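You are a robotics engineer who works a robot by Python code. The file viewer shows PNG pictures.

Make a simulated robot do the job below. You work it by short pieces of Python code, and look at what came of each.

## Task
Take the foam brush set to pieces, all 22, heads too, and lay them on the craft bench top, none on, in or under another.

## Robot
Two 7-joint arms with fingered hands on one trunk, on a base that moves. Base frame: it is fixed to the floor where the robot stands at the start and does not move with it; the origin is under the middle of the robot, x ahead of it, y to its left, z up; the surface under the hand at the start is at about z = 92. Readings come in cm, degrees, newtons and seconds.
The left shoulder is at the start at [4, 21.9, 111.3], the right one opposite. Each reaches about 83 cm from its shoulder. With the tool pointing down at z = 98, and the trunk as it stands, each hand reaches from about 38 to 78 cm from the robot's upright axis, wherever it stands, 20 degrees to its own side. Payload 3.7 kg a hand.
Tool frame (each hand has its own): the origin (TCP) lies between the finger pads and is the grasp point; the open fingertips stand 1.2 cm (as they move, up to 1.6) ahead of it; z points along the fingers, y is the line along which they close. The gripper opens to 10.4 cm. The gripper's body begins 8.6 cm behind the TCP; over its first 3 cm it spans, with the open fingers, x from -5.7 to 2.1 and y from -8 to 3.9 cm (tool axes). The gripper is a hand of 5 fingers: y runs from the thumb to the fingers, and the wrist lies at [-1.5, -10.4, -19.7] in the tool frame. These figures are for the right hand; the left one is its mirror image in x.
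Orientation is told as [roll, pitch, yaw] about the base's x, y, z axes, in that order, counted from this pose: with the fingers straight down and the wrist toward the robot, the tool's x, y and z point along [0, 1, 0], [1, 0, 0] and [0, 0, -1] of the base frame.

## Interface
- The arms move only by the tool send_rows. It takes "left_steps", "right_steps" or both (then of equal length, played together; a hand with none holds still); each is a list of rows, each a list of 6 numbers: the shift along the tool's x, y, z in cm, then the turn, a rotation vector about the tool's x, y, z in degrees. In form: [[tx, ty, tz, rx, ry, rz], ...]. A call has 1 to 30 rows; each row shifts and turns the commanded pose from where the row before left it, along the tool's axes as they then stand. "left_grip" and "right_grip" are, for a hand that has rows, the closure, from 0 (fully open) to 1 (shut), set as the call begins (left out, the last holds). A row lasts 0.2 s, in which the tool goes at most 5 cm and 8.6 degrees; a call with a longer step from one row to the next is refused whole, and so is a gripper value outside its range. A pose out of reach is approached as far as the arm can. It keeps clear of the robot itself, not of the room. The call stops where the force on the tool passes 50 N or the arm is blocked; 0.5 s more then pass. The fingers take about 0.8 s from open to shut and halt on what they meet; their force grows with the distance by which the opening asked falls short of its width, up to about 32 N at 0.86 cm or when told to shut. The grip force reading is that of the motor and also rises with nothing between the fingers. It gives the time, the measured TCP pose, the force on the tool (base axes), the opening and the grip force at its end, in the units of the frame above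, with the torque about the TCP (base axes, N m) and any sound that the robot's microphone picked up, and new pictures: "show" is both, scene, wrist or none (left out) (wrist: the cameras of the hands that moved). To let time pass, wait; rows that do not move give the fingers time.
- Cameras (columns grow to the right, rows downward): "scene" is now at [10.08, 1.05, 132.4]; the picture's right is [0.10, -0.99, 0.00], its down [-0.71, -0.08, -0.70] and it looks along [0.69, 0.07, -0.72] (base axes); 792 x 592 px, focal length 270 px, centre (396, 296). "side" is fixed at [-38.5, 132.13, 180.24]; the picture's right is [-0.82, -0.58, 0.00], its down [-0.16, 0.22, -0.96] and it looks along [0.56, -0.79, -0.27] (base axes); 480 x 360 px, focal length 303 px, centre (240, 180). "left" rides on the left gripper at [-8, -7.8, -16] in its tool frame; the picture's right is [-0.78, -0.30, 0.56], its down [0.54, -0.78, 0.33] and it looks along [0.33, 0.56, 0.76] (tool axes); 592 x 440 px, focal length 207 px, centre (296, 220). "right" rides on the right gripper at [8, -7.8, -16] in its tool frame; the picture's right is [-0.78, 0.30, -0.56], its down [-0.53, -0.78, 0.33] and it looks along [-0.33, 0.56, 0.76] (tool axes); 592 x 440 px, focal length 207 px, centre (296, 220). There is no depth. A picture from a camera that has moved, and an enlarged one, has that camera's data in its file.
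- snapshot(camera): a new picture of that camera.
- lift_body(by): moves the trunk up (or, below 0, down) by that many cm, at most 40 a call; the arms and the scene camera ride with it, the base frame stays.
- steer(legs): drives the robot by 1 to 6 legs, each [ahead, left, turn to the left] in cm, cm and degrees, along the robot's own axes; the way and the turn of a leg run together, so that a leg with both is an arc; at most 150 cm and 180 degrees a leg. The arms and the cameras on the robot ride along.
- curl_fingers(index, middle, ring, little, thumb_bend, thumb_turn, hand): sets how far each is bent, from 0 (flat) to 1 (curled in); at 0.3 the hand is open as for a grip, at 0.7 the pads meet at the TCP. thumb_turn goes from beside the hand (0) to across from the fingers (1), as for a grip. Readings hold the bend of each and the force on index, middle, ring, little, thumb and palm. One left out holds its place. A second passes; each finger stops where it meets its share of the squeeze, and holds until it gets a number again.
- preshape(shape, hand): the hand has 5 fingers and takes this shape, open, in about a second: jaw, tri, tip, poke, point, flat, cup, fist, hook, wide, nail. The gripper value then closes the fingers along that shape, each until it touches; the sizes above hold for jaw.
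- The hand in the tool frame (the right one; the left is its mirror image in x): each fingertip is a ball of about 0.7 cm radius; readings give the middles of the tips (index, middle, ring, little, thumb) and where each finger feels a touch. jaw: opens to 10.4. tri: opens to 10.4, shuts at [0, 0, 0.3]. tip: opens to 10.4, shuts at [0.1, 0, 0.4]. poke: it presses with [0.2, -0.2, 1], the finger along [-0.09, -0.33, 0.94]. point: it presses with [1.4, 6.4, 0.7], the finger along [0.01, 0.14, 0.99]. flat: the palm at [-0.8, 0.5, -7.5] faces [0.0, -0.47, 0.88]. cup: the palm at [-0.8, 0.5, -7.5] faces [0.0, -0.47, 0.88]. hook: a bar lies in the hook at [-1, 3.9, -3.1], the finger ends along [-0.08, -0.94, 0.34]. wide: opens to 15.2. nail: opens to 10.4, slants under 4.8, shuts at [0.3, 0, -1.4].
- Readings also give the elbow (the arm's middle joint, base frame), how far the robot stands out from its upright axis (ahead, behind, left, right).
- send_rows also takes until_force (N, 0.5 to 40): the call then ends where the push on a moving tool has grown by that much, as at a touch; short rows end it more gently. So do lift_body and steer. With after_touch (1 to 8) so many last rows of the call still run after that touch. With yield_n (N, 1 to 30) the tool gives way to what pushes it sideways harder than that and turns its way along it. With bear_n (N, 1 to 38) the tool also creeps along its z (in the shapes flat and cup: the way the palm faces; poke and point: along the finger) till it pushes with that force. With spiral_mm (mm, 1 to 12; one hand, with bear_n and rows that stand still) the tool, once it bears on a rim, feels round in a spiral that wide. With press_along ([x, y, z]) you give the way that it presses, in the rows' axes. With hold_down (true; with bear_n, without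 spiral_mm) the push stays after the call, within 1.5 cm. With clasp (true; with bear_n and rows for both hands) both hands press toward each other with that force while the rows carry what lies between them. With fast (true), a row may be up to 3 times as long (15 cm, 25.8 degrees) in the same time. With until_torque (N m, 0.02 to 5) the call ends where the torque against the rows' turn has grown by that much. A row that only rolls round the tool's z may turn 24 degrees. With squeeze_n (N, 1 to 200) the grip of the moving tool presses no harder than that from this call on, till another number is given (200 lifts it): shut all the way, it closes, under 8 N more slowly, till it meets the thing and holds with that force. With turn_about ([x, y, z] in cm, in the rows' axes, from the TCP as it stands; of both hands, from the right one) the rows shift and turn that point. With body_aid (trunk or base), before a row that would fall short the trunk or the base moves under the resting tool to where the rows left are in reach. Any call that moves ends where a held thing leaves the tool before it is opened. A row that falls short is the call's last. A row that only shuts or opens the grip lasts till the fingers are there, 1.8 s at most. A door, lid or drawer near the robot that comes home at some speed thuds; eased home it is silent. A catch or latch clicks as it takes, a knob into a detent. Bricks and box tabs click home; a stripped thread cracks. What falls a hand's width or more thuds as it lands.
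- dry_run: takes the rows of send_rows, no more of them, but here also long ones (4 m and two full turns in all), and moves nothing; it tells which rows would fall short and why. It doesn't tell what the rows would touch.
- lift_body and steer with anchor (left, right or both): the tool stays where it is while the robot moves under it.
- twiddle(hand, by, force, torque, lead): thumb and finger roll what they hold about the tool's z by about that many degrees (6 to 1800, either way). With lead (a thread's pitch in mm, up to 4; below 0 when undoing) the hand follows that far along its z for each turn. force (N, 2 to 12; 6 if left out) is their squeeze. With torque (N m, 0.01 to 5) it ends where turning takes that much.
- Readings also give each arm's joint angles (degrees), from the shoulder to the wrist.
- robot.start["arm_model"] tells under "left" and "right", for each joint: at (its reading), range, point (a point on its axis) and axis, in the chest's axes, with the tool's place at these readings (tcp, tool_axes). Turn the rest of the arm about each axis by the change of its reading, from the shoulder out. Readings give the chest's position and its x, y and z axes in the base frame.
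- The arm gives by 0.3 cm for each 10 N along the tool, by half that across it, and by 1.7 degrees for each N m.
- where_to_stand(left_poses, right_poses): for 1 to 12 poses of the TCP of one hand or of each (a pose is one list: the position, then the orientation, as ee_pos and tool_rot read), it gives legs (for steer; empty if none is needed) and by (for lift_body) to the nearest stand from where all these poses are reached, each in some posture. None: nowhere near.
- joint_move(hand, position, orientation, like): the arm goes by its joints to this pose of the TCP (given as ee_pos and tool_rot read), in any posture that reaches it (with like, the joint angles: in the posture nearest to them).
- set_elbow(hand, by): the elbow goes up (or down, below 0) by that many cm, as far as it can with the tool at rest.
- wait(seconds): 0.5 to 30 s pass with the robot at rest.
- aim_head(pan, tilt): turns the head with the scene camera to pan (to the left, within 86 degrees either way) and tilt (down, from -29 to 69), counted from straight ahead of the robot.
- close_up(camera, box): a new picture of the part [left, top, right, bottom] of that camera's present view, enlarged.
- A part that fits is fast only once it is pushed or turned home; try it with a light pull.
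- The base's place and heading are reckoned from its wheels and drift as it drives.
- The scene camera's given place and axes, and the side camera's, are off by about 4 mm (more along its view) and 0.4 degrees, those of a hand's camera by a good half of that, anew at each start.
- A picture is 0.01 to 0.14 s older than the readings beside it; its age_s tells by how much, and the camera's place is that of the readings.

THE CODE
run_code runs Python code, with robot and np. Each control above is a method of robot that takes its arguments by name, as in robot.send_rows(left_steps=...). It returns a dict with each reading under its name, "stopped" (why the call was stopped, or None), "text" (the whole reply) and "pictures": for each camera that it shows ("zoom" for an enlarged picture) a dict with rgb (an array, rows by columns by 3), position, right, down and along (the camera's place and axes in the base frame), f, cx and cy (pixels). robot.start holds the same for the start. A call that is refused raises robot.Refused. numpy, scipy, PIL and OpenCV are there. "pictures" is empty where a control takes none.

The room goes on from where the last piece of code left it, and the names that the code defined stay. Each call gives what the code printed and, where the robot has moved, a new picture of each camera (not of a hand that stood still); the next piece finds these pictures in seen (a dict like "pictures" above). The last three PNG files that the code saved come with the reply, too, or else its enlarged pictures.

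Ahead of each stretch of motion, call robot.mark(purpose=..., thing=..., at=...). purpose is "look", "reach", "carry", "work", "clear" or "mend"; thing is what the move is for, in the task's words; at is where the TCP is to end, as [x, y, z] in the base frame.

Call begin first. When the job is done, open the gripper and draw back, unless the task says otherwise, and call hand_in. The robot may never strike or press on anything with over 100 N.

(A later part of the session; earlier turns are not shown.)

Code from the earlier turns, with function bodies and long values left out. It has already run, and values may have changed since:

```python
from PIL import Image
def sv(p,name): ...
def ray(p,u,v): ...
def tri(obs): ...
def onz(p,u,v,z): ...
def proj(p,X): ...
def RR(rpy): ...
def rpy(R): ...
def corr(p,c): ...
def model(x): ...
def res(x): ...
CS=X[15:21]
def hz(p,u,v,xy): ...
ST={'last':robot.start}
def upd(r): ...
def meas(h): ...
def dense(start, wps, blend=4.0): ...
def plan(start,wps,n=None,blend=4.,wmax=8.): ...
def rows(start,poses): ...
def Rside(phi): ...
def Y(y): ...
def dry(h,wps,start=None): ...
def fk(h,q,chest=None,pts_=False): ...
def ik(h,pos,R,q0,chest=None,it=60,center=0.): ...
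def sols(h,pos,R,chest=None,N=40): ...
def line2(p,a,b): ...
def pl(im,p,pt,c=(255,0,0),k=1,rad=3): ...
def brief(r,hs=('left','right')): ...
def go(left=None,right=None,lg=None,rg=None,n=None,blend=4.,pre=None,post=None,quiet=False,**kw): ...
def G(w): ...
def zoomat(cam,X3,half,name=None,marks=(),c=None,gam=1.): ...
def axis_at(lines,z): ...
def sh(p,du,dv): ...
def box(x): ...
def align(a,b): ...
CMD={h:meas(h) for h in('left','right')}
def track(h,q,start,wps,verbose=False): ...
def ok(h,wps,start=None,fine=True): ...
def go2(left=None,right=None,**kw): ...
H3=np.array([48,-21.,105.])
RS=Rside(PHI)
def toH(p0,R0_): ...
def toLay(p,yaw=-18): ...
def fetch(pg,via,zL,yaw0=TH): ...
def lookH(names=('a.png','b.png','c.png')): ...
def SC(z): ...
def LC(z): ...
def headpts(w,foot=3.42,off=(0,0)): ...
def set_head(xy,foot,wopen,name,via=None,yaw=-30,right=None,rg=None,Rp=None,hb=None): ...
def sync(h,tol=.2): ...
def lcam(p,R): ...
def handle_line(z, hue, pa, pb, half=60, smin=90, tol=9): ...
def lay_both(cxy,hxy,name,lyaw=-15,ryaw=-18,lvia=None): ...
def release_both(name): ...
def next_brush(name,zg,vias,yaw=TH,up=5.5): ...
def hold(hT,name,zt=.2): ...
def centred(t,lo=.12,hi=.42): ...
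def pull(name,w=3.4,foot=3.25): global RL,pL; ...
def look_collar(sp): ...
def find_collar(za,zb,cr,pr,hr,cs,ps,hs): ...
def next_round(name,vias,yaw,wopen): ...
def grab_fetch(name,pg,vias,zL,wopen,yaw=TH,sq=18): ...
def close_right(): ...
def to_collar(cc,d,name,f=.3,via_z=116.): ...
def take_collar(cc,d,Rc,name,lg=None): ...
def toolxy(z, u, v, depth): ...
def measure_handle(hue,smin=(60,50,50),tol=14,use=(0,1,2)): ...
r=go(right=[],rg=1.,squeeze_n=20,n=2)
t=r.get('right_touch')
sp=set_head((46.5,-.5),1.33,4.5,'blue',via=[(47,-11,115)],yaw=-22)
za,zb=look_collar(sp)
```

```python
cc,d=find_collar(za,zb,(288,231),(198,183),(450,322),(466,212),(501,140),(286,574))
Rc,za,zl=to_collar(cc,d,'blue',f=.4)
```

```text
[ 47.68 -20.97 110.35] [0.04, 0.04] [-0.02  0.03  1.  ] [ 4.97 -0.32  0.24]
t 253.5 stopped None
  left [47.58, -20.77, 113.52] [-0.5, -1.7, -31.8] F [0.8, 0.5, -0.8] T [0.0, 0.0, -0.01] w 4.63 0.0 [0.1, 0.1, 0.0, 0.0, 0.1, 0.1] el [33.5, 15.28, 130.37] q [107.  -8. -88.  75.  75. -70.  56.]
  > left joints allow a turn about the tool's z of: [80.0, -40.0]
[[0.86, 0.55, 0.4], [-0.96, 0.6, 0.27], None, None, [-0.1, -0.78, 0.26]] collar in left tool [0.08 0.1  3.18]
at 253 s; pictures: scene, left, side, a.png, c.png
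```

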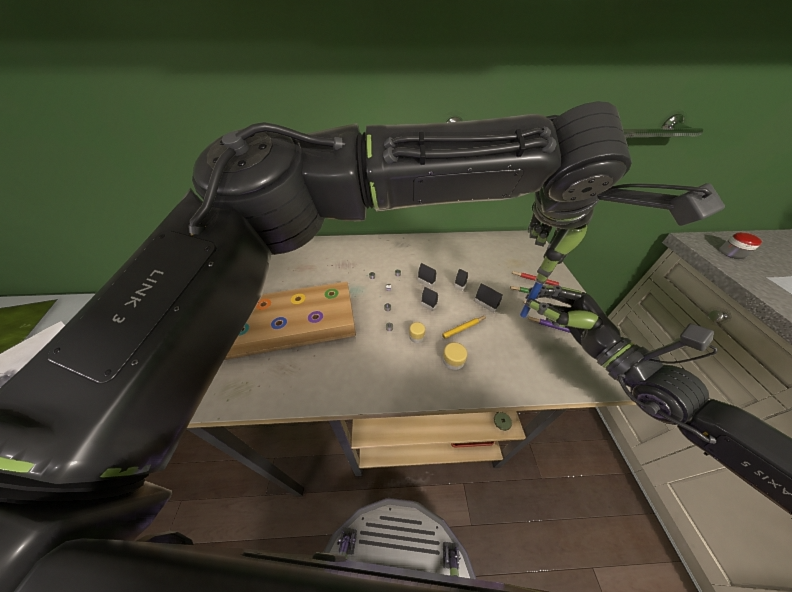

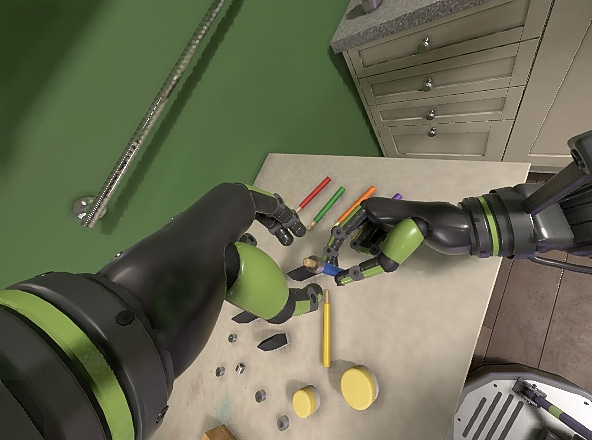

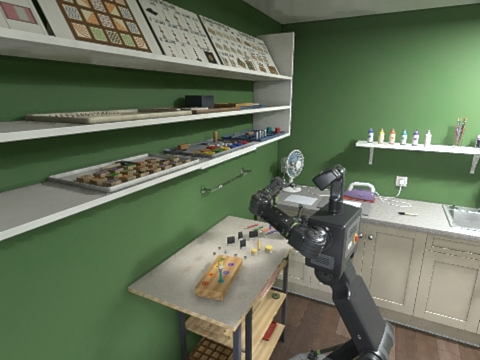

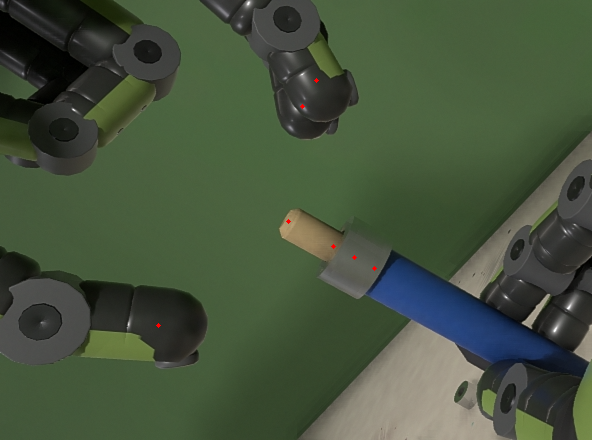

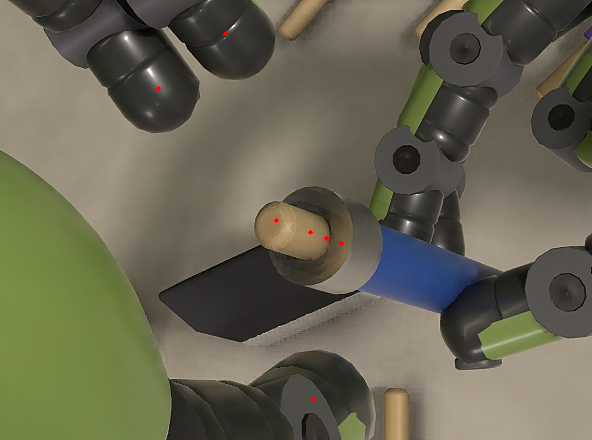

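```python
def collar_by_left(zl,u,v,cc):
    pL,RL=meas('left');h=(RL.T@(cc-pL))[2];q=toolxy(zl,u,v,h-.55);print('left cam',q)
    return pL+RL@np.array([q[0]+.05,q[1],h])
c2=collar_by_left(zl,311,235,cc);print(c2,cc)
take_collar(c2,d,Rc,'blue',lg=G(3.0))
```

```text
left cam [0.12 0.12 2.63]
[ 47.84 -20.76 110.35] [ 47.77 -20.83 110.35]
t 256.4 stopped None
  left [47.78, -20.6, 110.76] [-0.5, -1.7, -31.9] F [-0.1, 0.8, 0.1] T [0.02, 0.03, 0.02] w 0.72 4.7 [3.3, 0.7, 0.0, 0.1, 3.7, 0.0] el [34.31, 15.77, 128.77] q [105.  -7. -90.  77.  73. -69.  58.]
  > left joints allow a turn about the tool's z of: [80.0, -40.0]
[[-0.76, 0.51, 0.51], [0.34, 0.39, 0.27], None, None, [-0.15, -0.85, 0.27]] [[0.88, 0.38, 0.31], [-0.99, 0.65, 0.33], None, None, [-0.1, -0.82, 0.33]]
t 258.2 stopped None
  left [47.58, -20.48, 114.03] [-0.4, -1.7, -31.9] F [0.3, -0.1, 0.4] T [0.01, 0.02, 0.01] w 0.83 6.5 [5.5, 0.9, 0.0, 0.0, 5.7, 0.1] el [33.7, 15.92, 130.52] q [108.  -8. -88.  75.  76. -70.  56.]
  > left joints allow a turn about the tool's z of: [80.0, -40.0]
[[-0.82, 0.6, 0.41], [0.36, 0.29, 0.33], None, None, [-0.08, -0.8, 0.27]] [[0.8, 0.41, 0.34], [-1.01, 0.52, 0.22], None, None, [-0.05, -0.75, 0.3]]
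at 258 s; pictures: scene, left, side, a.png, b.png, c.png
```

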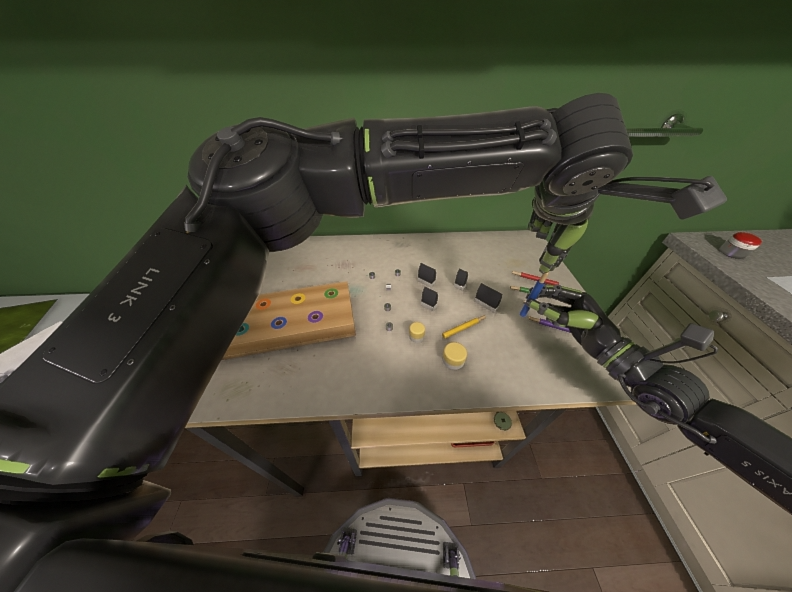

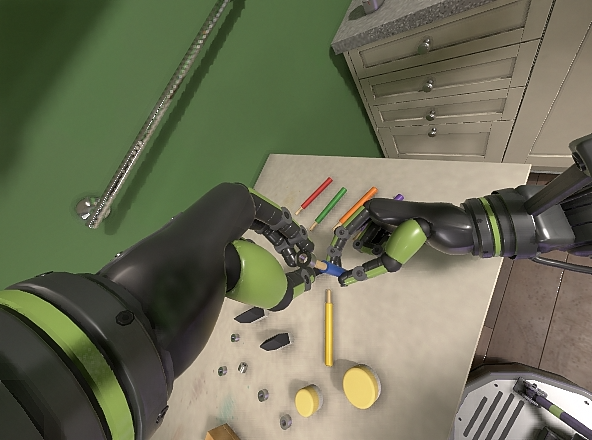

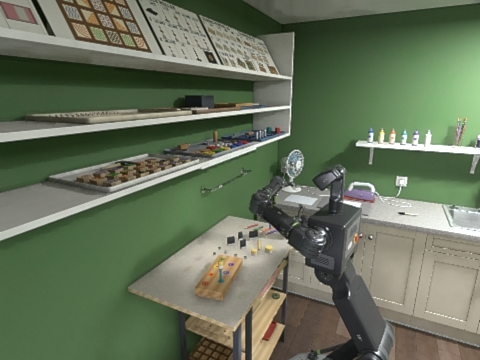

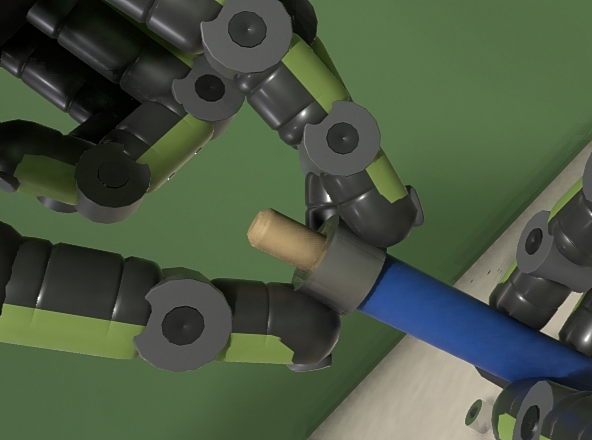

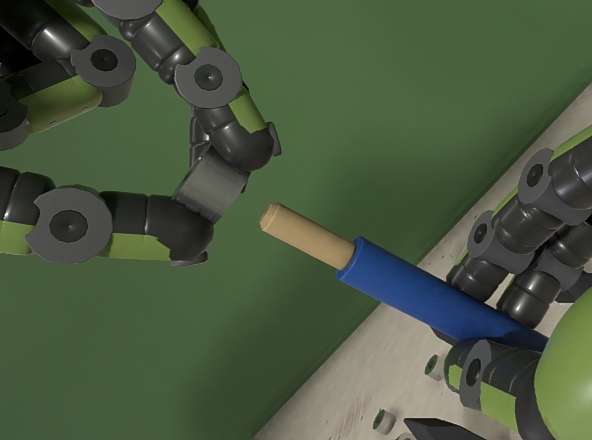

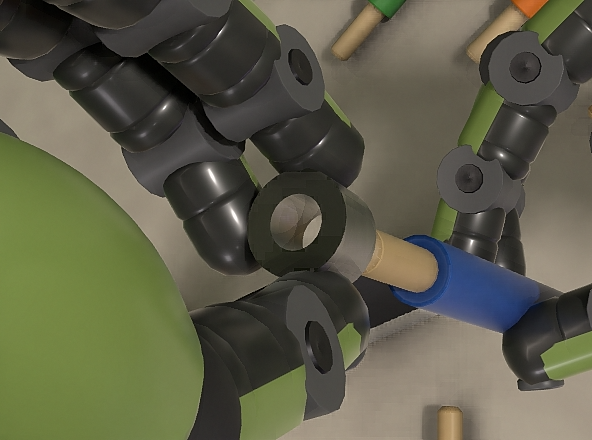

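```python
cp,hp=lay_both((41.5,7.3),(47.3,-32.3),'blue')
```

```text
t 262.8 stopped None
  left [41.39, 7.4, 93.67] [0.1, -0.1, -15.1] F [0.7, 0.1, -0.6] T [-0.01, 0.0, 0.0] w 0.75 6.4 [5.5, 0.7, 0.1, 0.0, 5.5, 0.0] el [30.19, 39.76, 120.09] q [  90.   38. -107.  128.   42.  -71.   87.]
  right [47.24, -32.24, 93.77] [0.0, -0.1, -18.2] F [-0.5, 1.2, 0.0] T [-0.02, 0.03, -0.04] w 0.64 20.3 [10.4, 7.8, 0.0, 0.0, 18.2, 0.1] el [14.93, -49.94, 110.17] q [  40.   64.  -45.  119. -141.   81. -116.]
  > left joints allow a turn about the tool's z of: [50.0, -100.0]
  > right joints allow a turn about the tool's z of: [300.0, -40.0]
[[-0.87, 0.56, 0.43], [0.32, 0.32, 0.43], None, None, [-0.17, -0.87, 0.32]] [[0.91, 0.56, 0.35], [-1.0, 0.49, 0.34], None, None, [0.0, -0.85, 0.27]]
t 263.7 stopped None
  left [41.4, 7.28, 93.24] [0.1, -0.1, -15.1] F [0.3, 0.2, 0.4] T [-0.02, 0.02, -0.02] w 0.8 7.0 [6.1, 0.5, 0.0, 0.0, 5.8, 0.0] el [29.96, 39.82, 120.41] q [  90.   38. -107.  128.   41.  -71.   87.]
  right [47.28, -32.2, 93.21] [0.0, -0.2, -18.2] F [0.0, 0.6, 0.6] T [0.01, 0.0, -0.03] w 0.64 20.1 [10.4, 7.8, 0.1, 0.1, 18.8, 0.0] el [14.77, -49.93, 109.92] q [  40.   64.  -45.  119. -142.   80. -116.]
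  > left joints allow a turn about the tool's z of: [50.0, -100.0]
  > right joints allow a turn about the tool's z of: [300.0, -40.0]
at 264 s; pictures: scene, right, left, side, c.png, a.png, b.png
```

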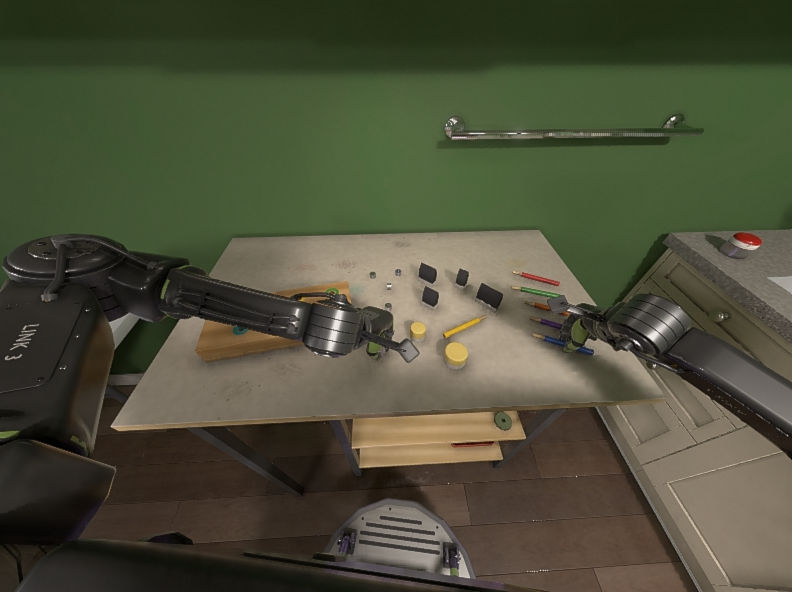

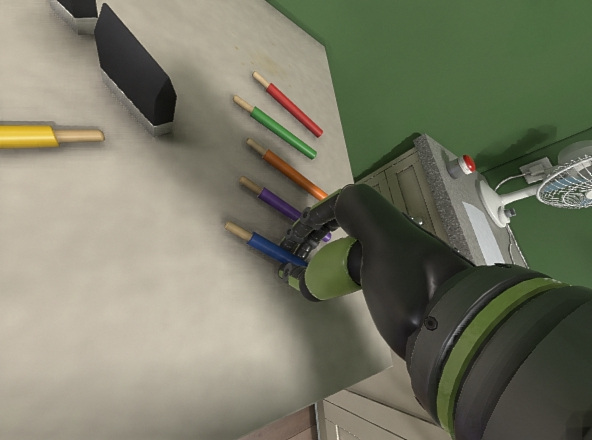

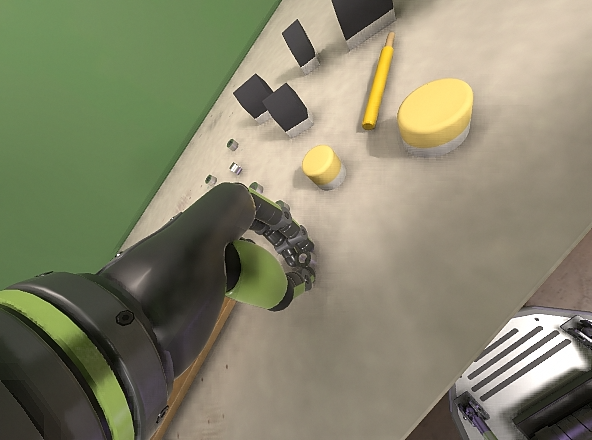

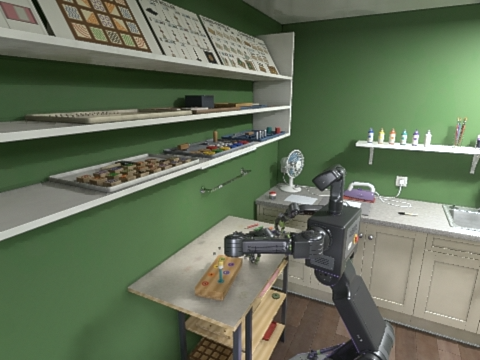

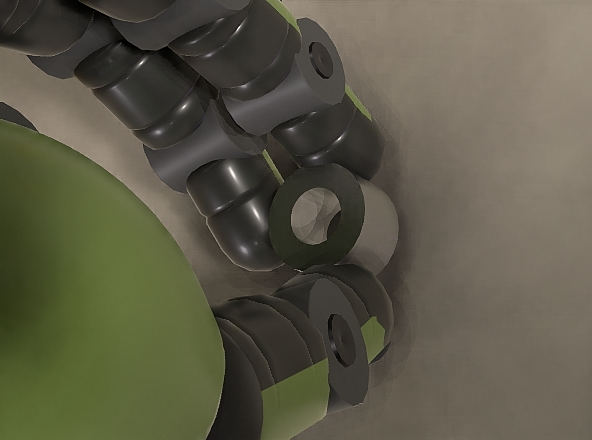

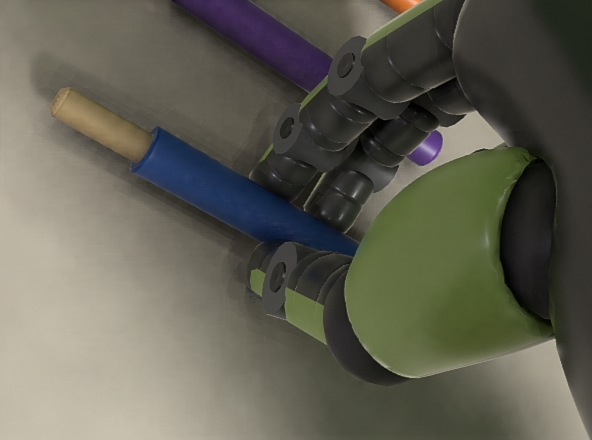

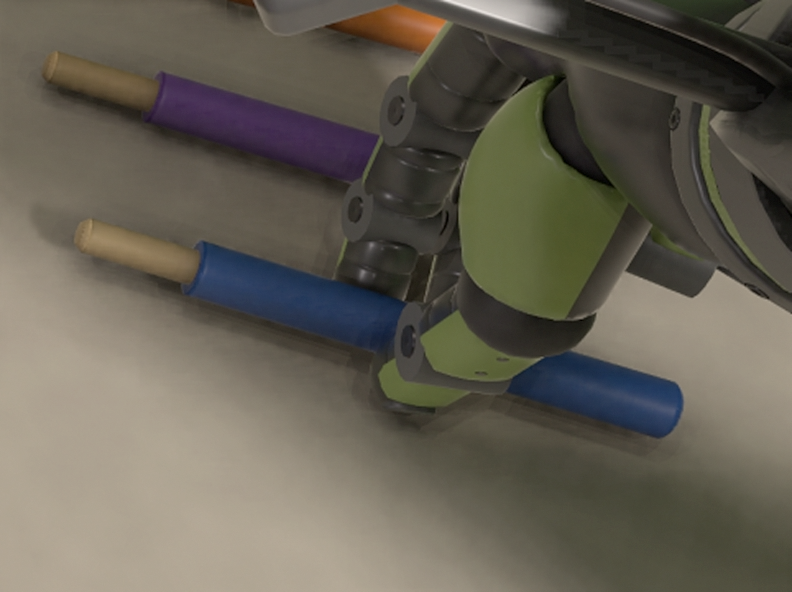

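```python
release_both('blue')
pg,zl=next_round('teal',[((42,16,113),-5)],5,4.2)
```

```text
t 265.3 stopped None
  left [41.41, 7.29, 93.23] [0.1, -0.1, -15.1] F [0.6, -0.3, 0.8] T [0.0, -0.03, -0.01] w 2.86 0.0 [0.0, 0.0, 0.0, 0.1, 0.0, 0.0] el [29.96, 39.82, 120.41] q [  90.   38. -107.  128.   41.  -71.   87.]
  right [47.26, -32.19, 93.22] [0.0, -0.1, -18.2] F [-0.2, 0.7, 1.0] T [-0.01, 0.04, 0.0] w 2.59 0.0 [0.0, 0.0, 0.0, 0.0, 0.8, 0.1] el [14.9, -49.78, 109.94] q [  40.   64.  -45.  119. -142.   80. -116.]
  > left joints allow a turn about the tool's z of: [50.0, -100.0]
  > right joints allow a turn about the tool's z of: [300.0, -40.0]
t 269.2 stopped None
  left [41.45, 36.09, 110.93] [-0.3, 0.0, 5.2] F [-0.1, -0.3, 0.0] T [0.02, -0.02, 0.0] w 2.86 0.0 [0.0, 0.0, 0.0, 0.1, 0.0, 0.0] el [7.98, 53.24, 122.52] q [110.  86. -90. 124.  77. -79.  45.]
  right [48.05, -21.07, 105.0] [90.0, 0.0, -18.2] F [-0.7, 0.5, 0.3] T [-0.04, -0.01, 0.03] w 2.58 0.1 [0.1, 0.0, 0.0, 0.0, 0.1, 0.1] el [7.45, -51.81, 109.68] q [   8.   71.  -31.  116. -118.  -10.  -89.]
  > left joints allow a turn about the tool's z of: [200.0, -140.0]
  > right joints allow a turn about the tool's z of: [360.0, -140.0]
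at 269 s; pictures: scene, right, left, side, a.png, c.png, b.png
```

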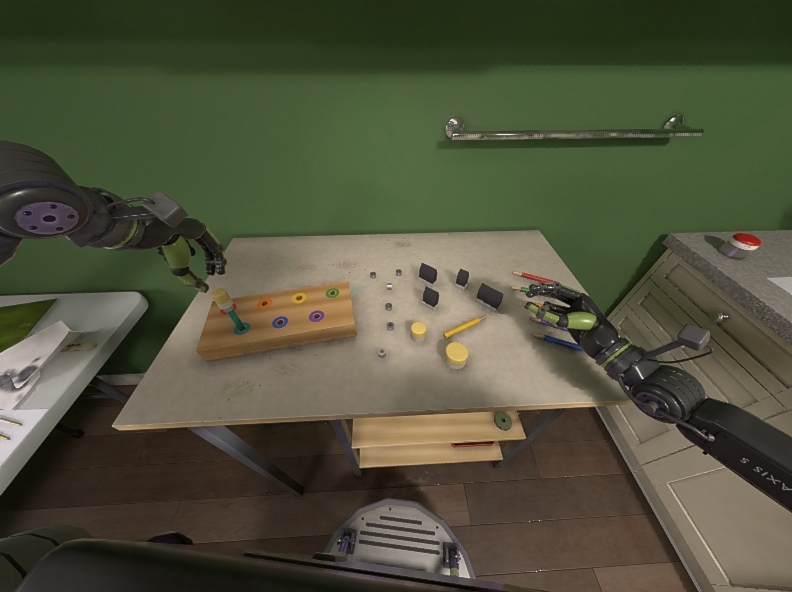

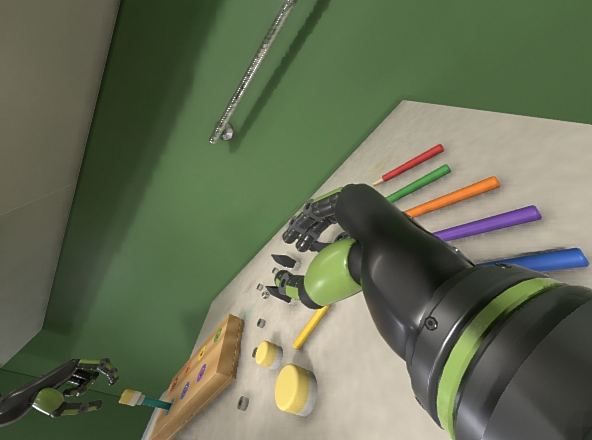

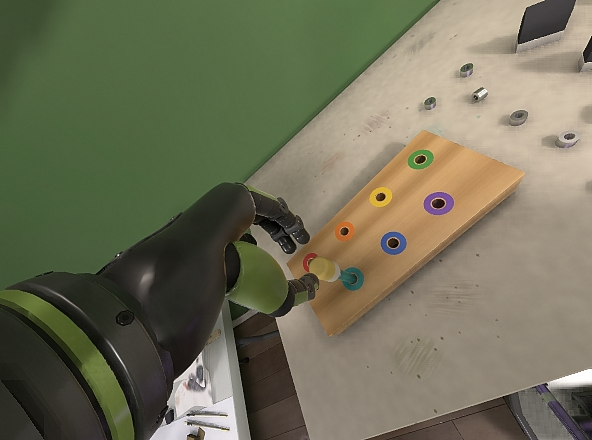

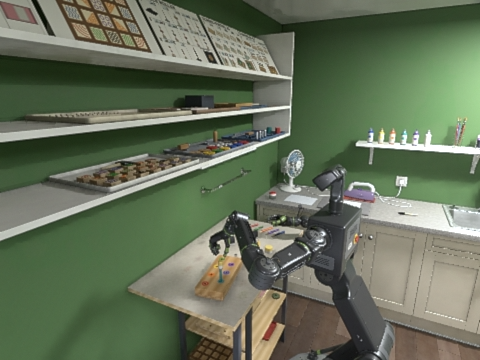

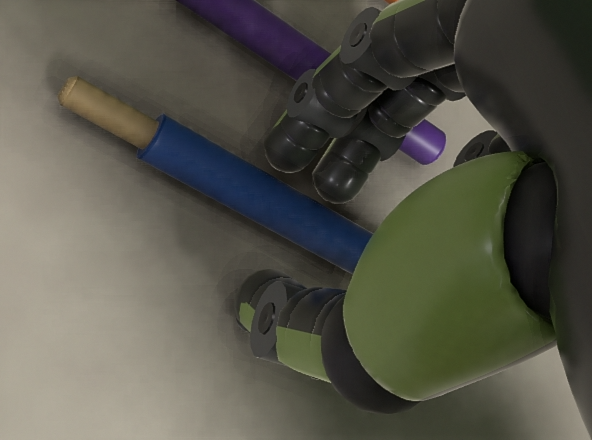

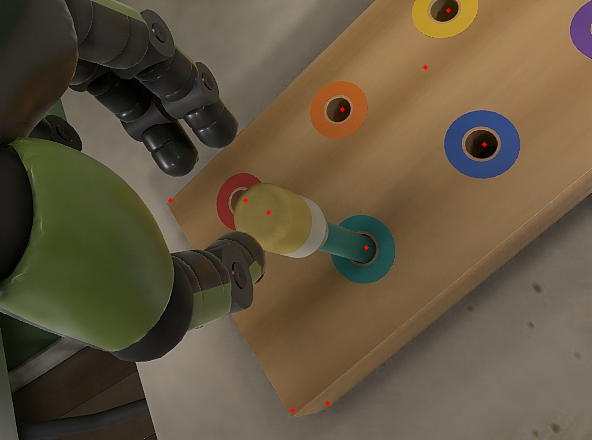

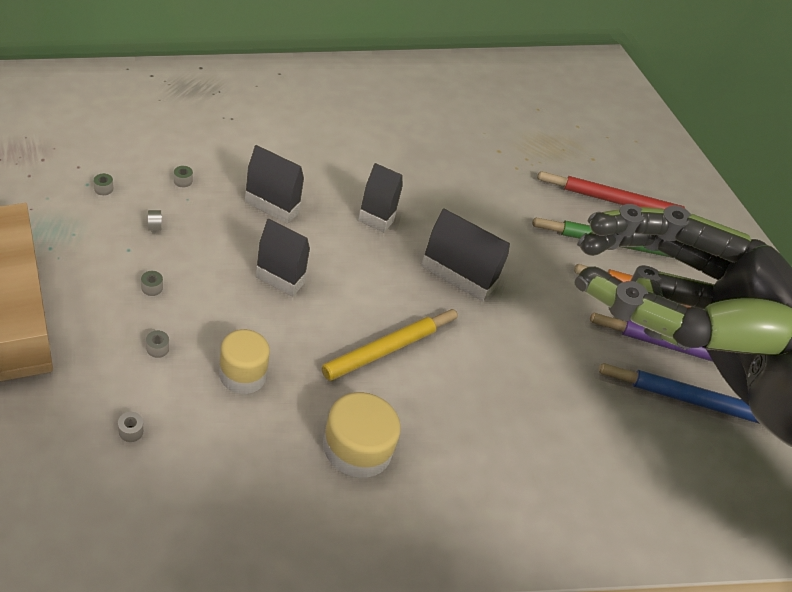

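```python
print(meas('left'), meas('right'))
pg=np.array([41.39,36.09,105.75])
mk=[np.r_[pg[:2],106.9],np.r_[pg[:2],103.75]]+[np.r_[pg[:2],106.9]+1.2*np.array([np.cos(a),np.sin(a),0]) for a in np.arange(0,6.28,.785)]
z1=zoomat('left',pg,60,'a.png',mk)
z2=zoomat('scene',np.array([52,-5,92.]),120,'b.png',[np.array([38.5,1.5,92]),np.array([70,12,92]),np.array([42.5,-31.5,92]),np.array([36,14,92])],c=CS)
z3=zoomat('scene',pg,40,'c.png',mk,c=CS)
```

```text
(array([ 41.45,  36.09, 110.93]), array([[-0.09,  1.  ,  0.  ],
       [ 1.  ,  0.09, -0.01],
       [-0.01, -0.  , -1.  ]])) (array([ 48.05, -21.07, 105.  ]), array([[ 0.  ,  0.95,  0.31],
       [ 0.  , -0.31,  0.95],
       [ 1.  ,  0.  , -0.  ]]))
at 269 s; pictures: a.png, b.png, c.png
```

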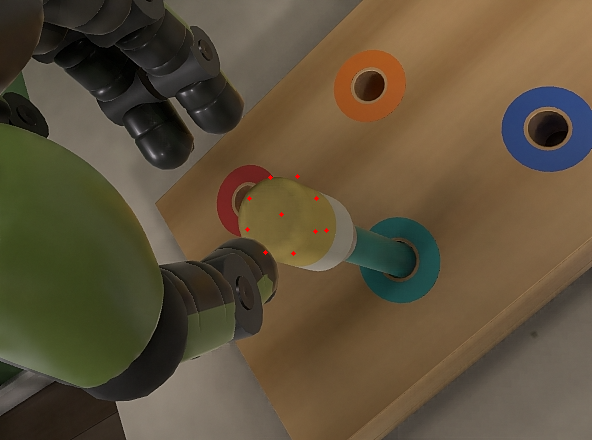

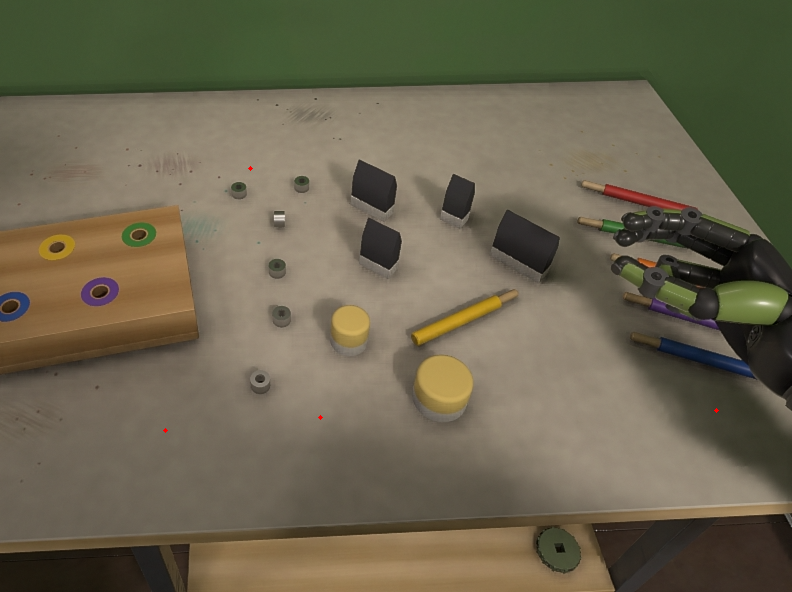

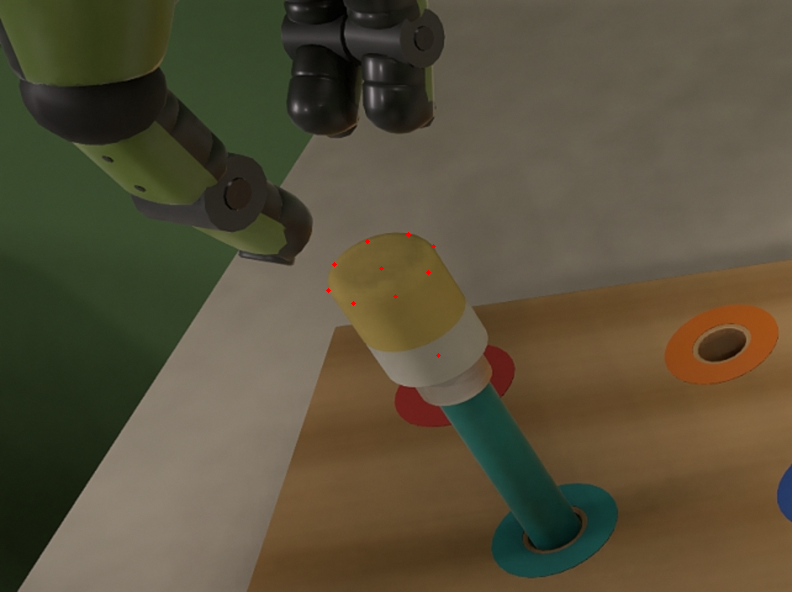

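```python
robot.mark(purpose='reach',thing='teal foam brush',at=pg.tolist())
LH=grab_fetch('teal',pg,[((47,5),-15)],pg[2]+6.3,4.2,yaw=5)
print(ST['last'].get('left_touch'), ST['last'].get('right_touch'))
try:
    hT=measure_handle(89)
except Exception as e:
    print('measure failed',e)
```

```text
t 272.9 stopped None
  left [41.37, 36.11, 105.76] [-0.3, 0.0, 5.2] F [-0.1, -0.7, -0.1] T [0.01, 0.0, 0.01] w 1.7 13.3 [3.6, 6.3, 0.1, 0.0, 10.6, 0.1] el [6.84, 53.74, 121.37] q [104.  88. -94. 127.  70. -71.  48.]
  > left joints allow a turn about the tool's z of: [210.0, -130.0]
[[-0.59, 0.87, 0.45], [0.75, 1.08, 0.39], None, None, [0.0, -1.2, 0.28]]
t 277.9 stopped None
  left [48.1, -21.1, 112.11] [0.0, 0.1, -31.9] F [1.2, 0.1, -0.7] T [0.04, -0.04, -0.02] w 1.45 18.4 [4.9, 9.3, 0.1, 0.0, 15.2, 0.0] el [33.53, 14.74, 130.26] q [108. -10. -91.  72.  78. -69.  54.]
  right [48.03, -21.12, 104.99] [90.0, 0.0, -18.2] F [0.7, 0.4, 0.0] T [0.0, -0.03, 0.0] w 3.11 0.1 [0.0, 0.1, 0.0, 0.0, 0.1, 0.0] el [7.32, -51.1, 109.34] q [   7.   70.  -29.  116. -117.  -10.  -90.]
  > left joints allow a turn about the tool's z of: [80.0, -30.0]
  > right joints allow a turn about the tool's z of: [360.0, -140.0]
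[[-0.48, 0.78, 0.44], [0.71, 1.14, 0.47], None, None, [0.05, -1.21, 0.21]] None
  cam 0 width 38.0 n 24
  cam 1 width 60.5 n 25
  cam 2 width 56.0 n 20
handle in right tool [array([0.  , 0.15, 0.31]), array([4.  , 0.17, 0.09])] res [-0.01 -0.02  0.02]
at 278 s; pictures: scene, right, left, side, a.png, b.png, c.png
```

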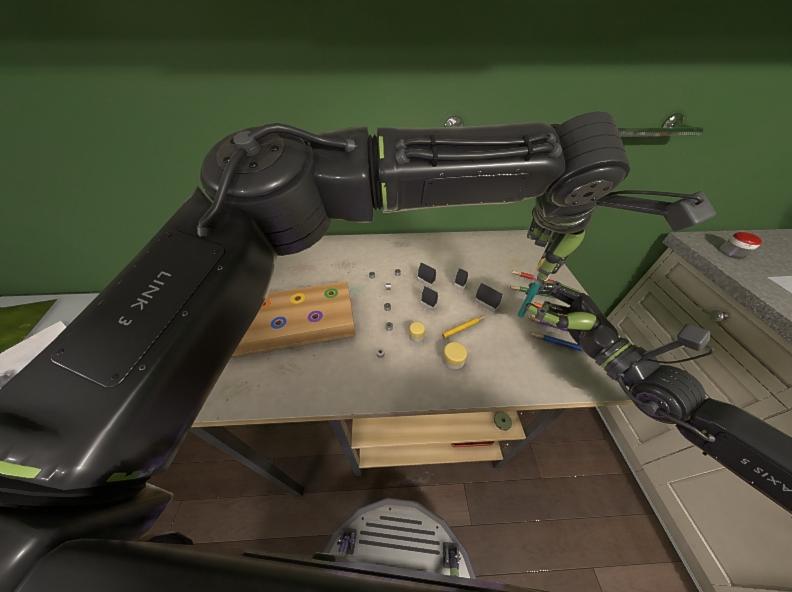

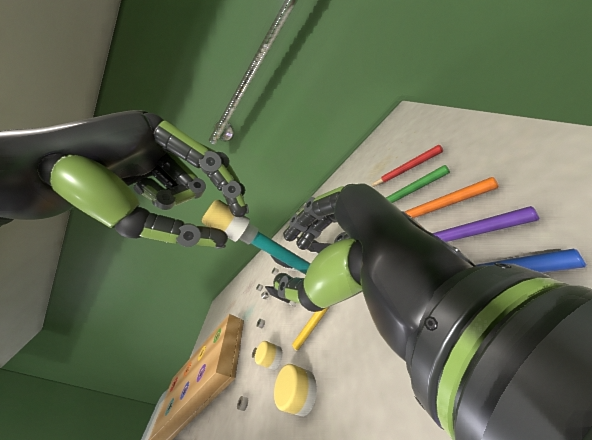

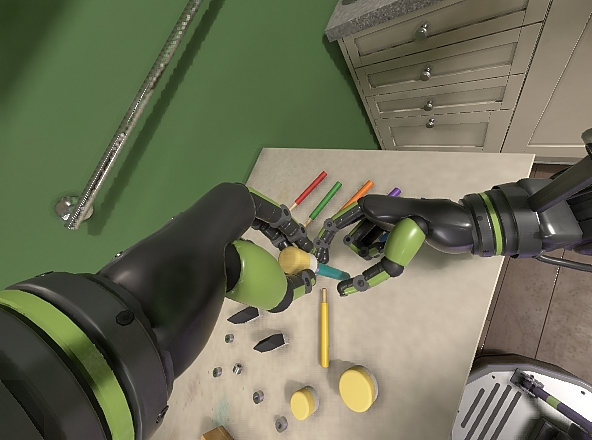

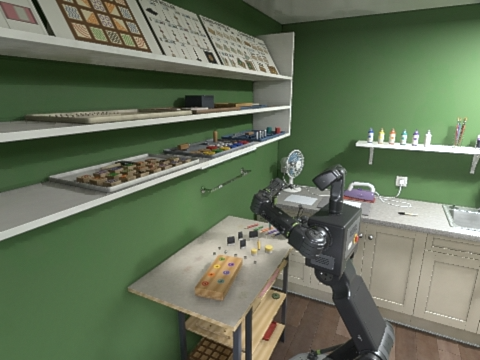

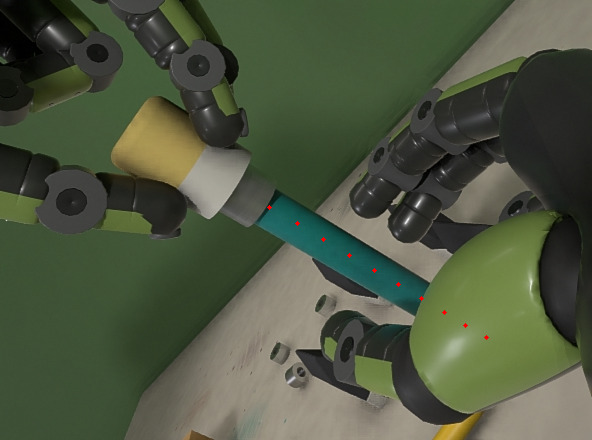

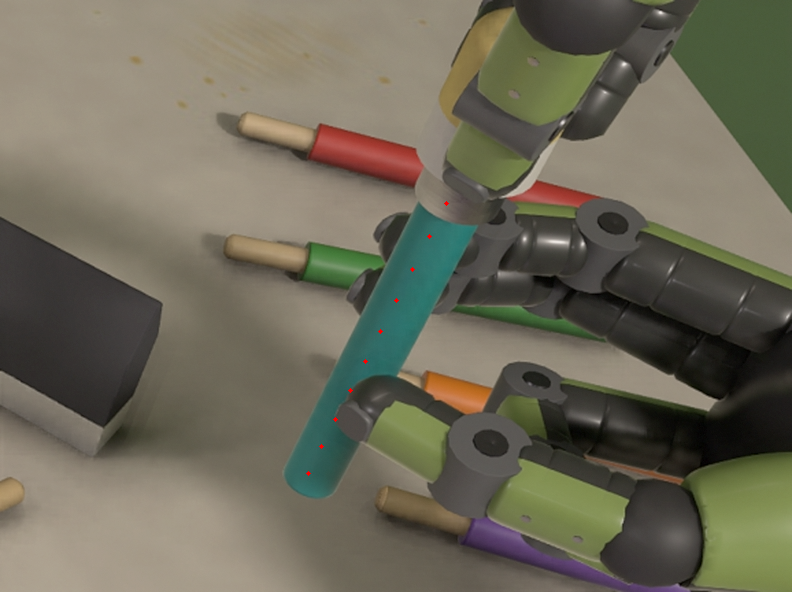

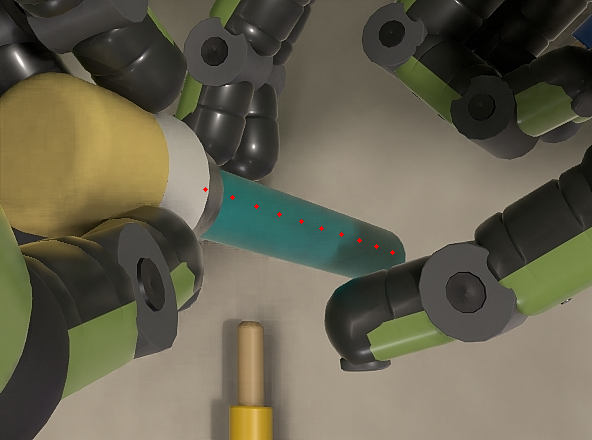

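```python
pR,RRr=meas('right')
robot.mark(purpose='reach',thing='handle of the teal foam brush',at=(pR+RRr@[0,.18,0]).tolist())
r=go(right=[(CMD['right'][0]+RRr@np.array([0,.18,0.]),CMD['right'][1])],n=2,quiet=True)
r=go(right=[],rg=1.,squeeze_n=6,n=3);t=r.get('right_touch');print(t, r.get('left_touch'))
if centred(t,.25,.42):
    r=go(right=[],rg=1.,squeeze_n=20,n=2);print(r.get('right_touch'),r.get('left_touch'))
else: print('not centred')
_=lookH()
```

```text
t 280.6 stopped None
  right [48.17, -21.2, 104.9] [90.1, -0.1, -18.1] F [-0.3, -0.3, 0.6] T [-0.03, 0.01, 0.01] w 0.85 6.5 [2.9, 3.4, 0.0, 0.0, 6.1, 0.0] el [7.38, -51.18, 109.39] q [   8.   70.  -30.  116. -117.  -10.  -90.]
  > right joints allow a turn about the tool's z of: [360.0, -140.0]
[[0.85, 0.48, 0.41], [-0.92, 0.51, 0.39], None, None, [-0.03, -0.76, 0.36]] [[-0.5, 0.82, 0.35], [0.86, 1.1, 0.34], None, None, [0.06, -1.18, 0.24]]
t 281.3 stopped None
  right [48.17, -21.19, 104.9] [90.1, -0.1, -18.1] F [-0.2, -0.3, 0.8] T [-0.05, 0.02, -0.01] w 0.72 20.2 [9.5, 9.4, 0.1, 0.0, 18.9, 0.0] el [7.38, -51.18, 109.39] q [   8.   70.  -30.  116. -117.  -10.  -90.]
  > right joints allow a turn about the tool's z of: [360.0, -140.0]
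[[0.89, 0.54, 0.36], [-0.91, 0.53, 0.37], None, None, [0.01, -0.69, 0.29]] [[-0.46, 0.79, 0.27], [0.85, 1.14, 0.37], None, None, [0.12, -1.25, 0.26]]
at 281 s; pictures: scene, right, side, a.png, b.png, c.png
```

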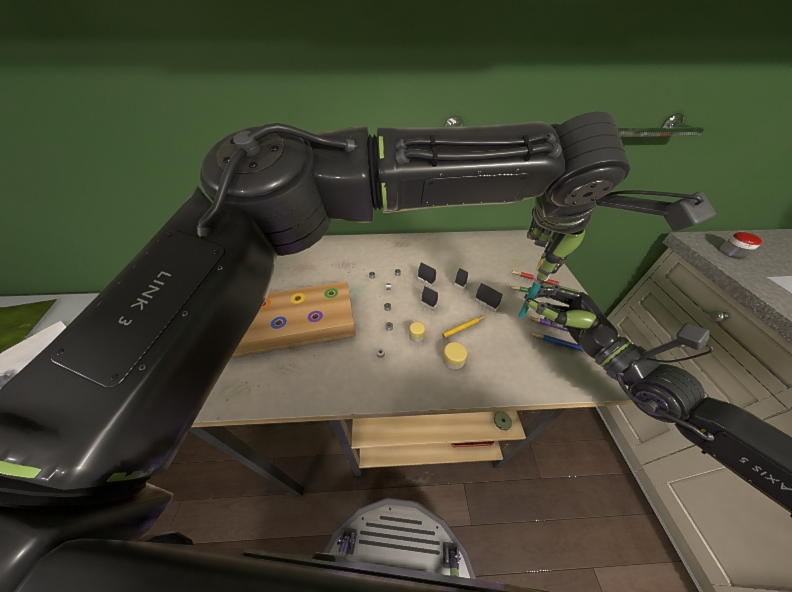

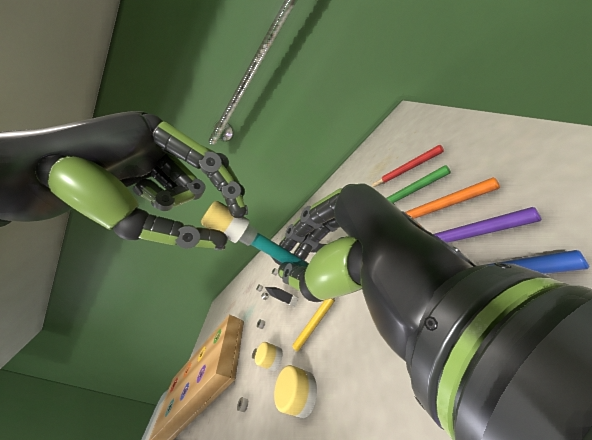

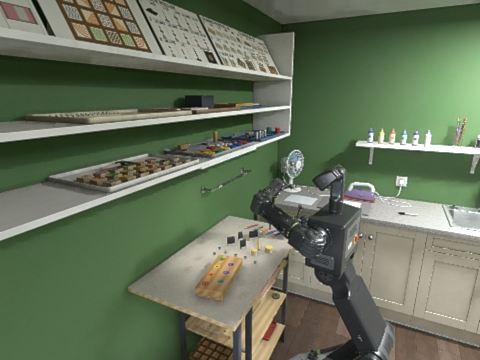

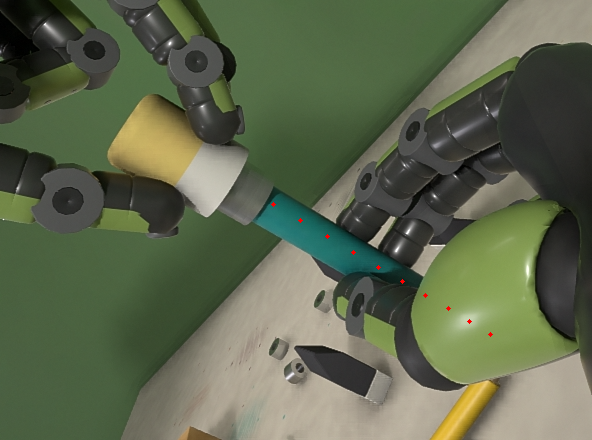

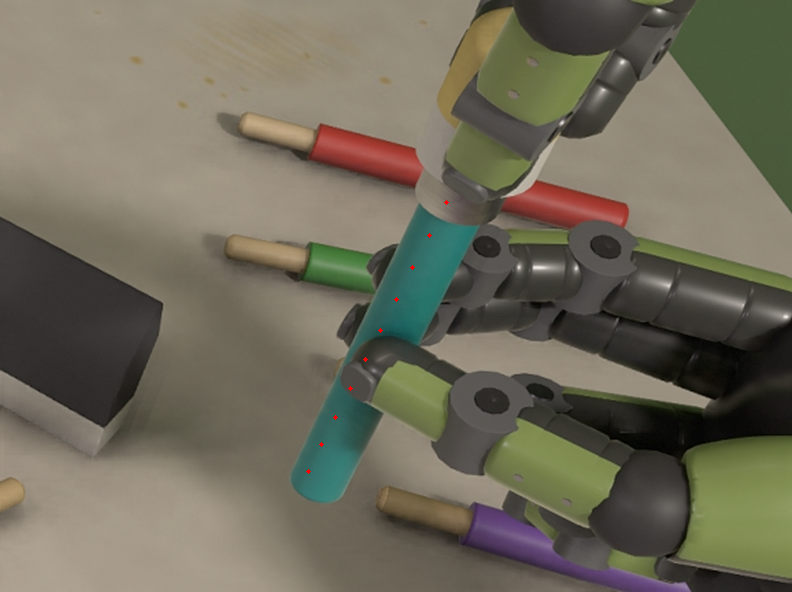

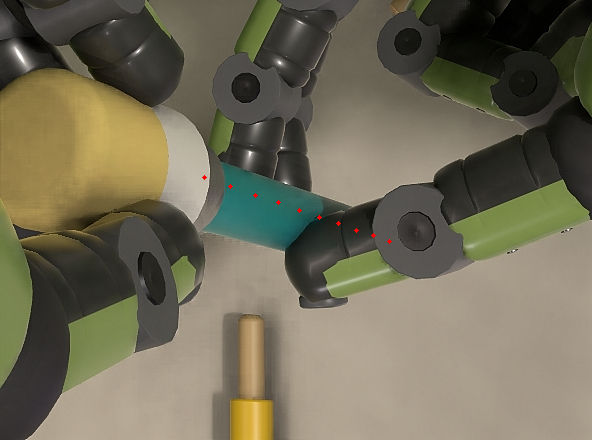

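```python
za,zb=pull('teal',0,1.7)
```

```text
t 282.6 stopped None
  left [47.97, -20.9, 112.91] [0.1, 0.1, -31.9] F [0.2, 0.6, -7.5] T [-0.02, 0.0, -0.01] w 1.44 18.2 [6.8, 12.4, 0.0, 0.1, 14.9, 0.1] el [33.41, 14.56, 130.48] q [108. -10. -90.  71.  79. -70.  54.]
  > left joints allow a turn about the tool's z of: [70.0, -30.0]
[[0.9, 0.47, 0.4], [-0.81, 0.55, 0.35], None, None, [0.12, -0.69, 0.24]] [9.1, 9.4, 0.0, 0.0, 19.2, 0.1] 0.69
t 284.5 stopped None
  left [48.0, -21.06, 115.32] [0.1, 0.1, -31.9] F [0.2, 0.5, -1.0] T [0.01, -0.03, -0.01] w 1.45 17.7 [9.1, 14.7, 0.0, 0.1, 17.1, 0.1] el [32.85, 14.5, 131.7] q [110. -10. -88.  69.  81. -72.  52.]
  > left joints allow a turn about the tool's z of: [70.0, -30.0]
  > heard: pop
[[0.9, 0.46, 0.43], [-0.81, 0.48, 0.26], None, None, [0.07, -0.71, 0.33]] [9.1, 10.3, 0.0, 0.0, 19.5, 0.0] 0.68 [[-0.52, 0.88, 0.27], [0.64, 1.06, 0.41], None, None, [0.12, -1.22, 0.28]]
at 285 s; pictures: scene, left, side, a.png, b.png
```

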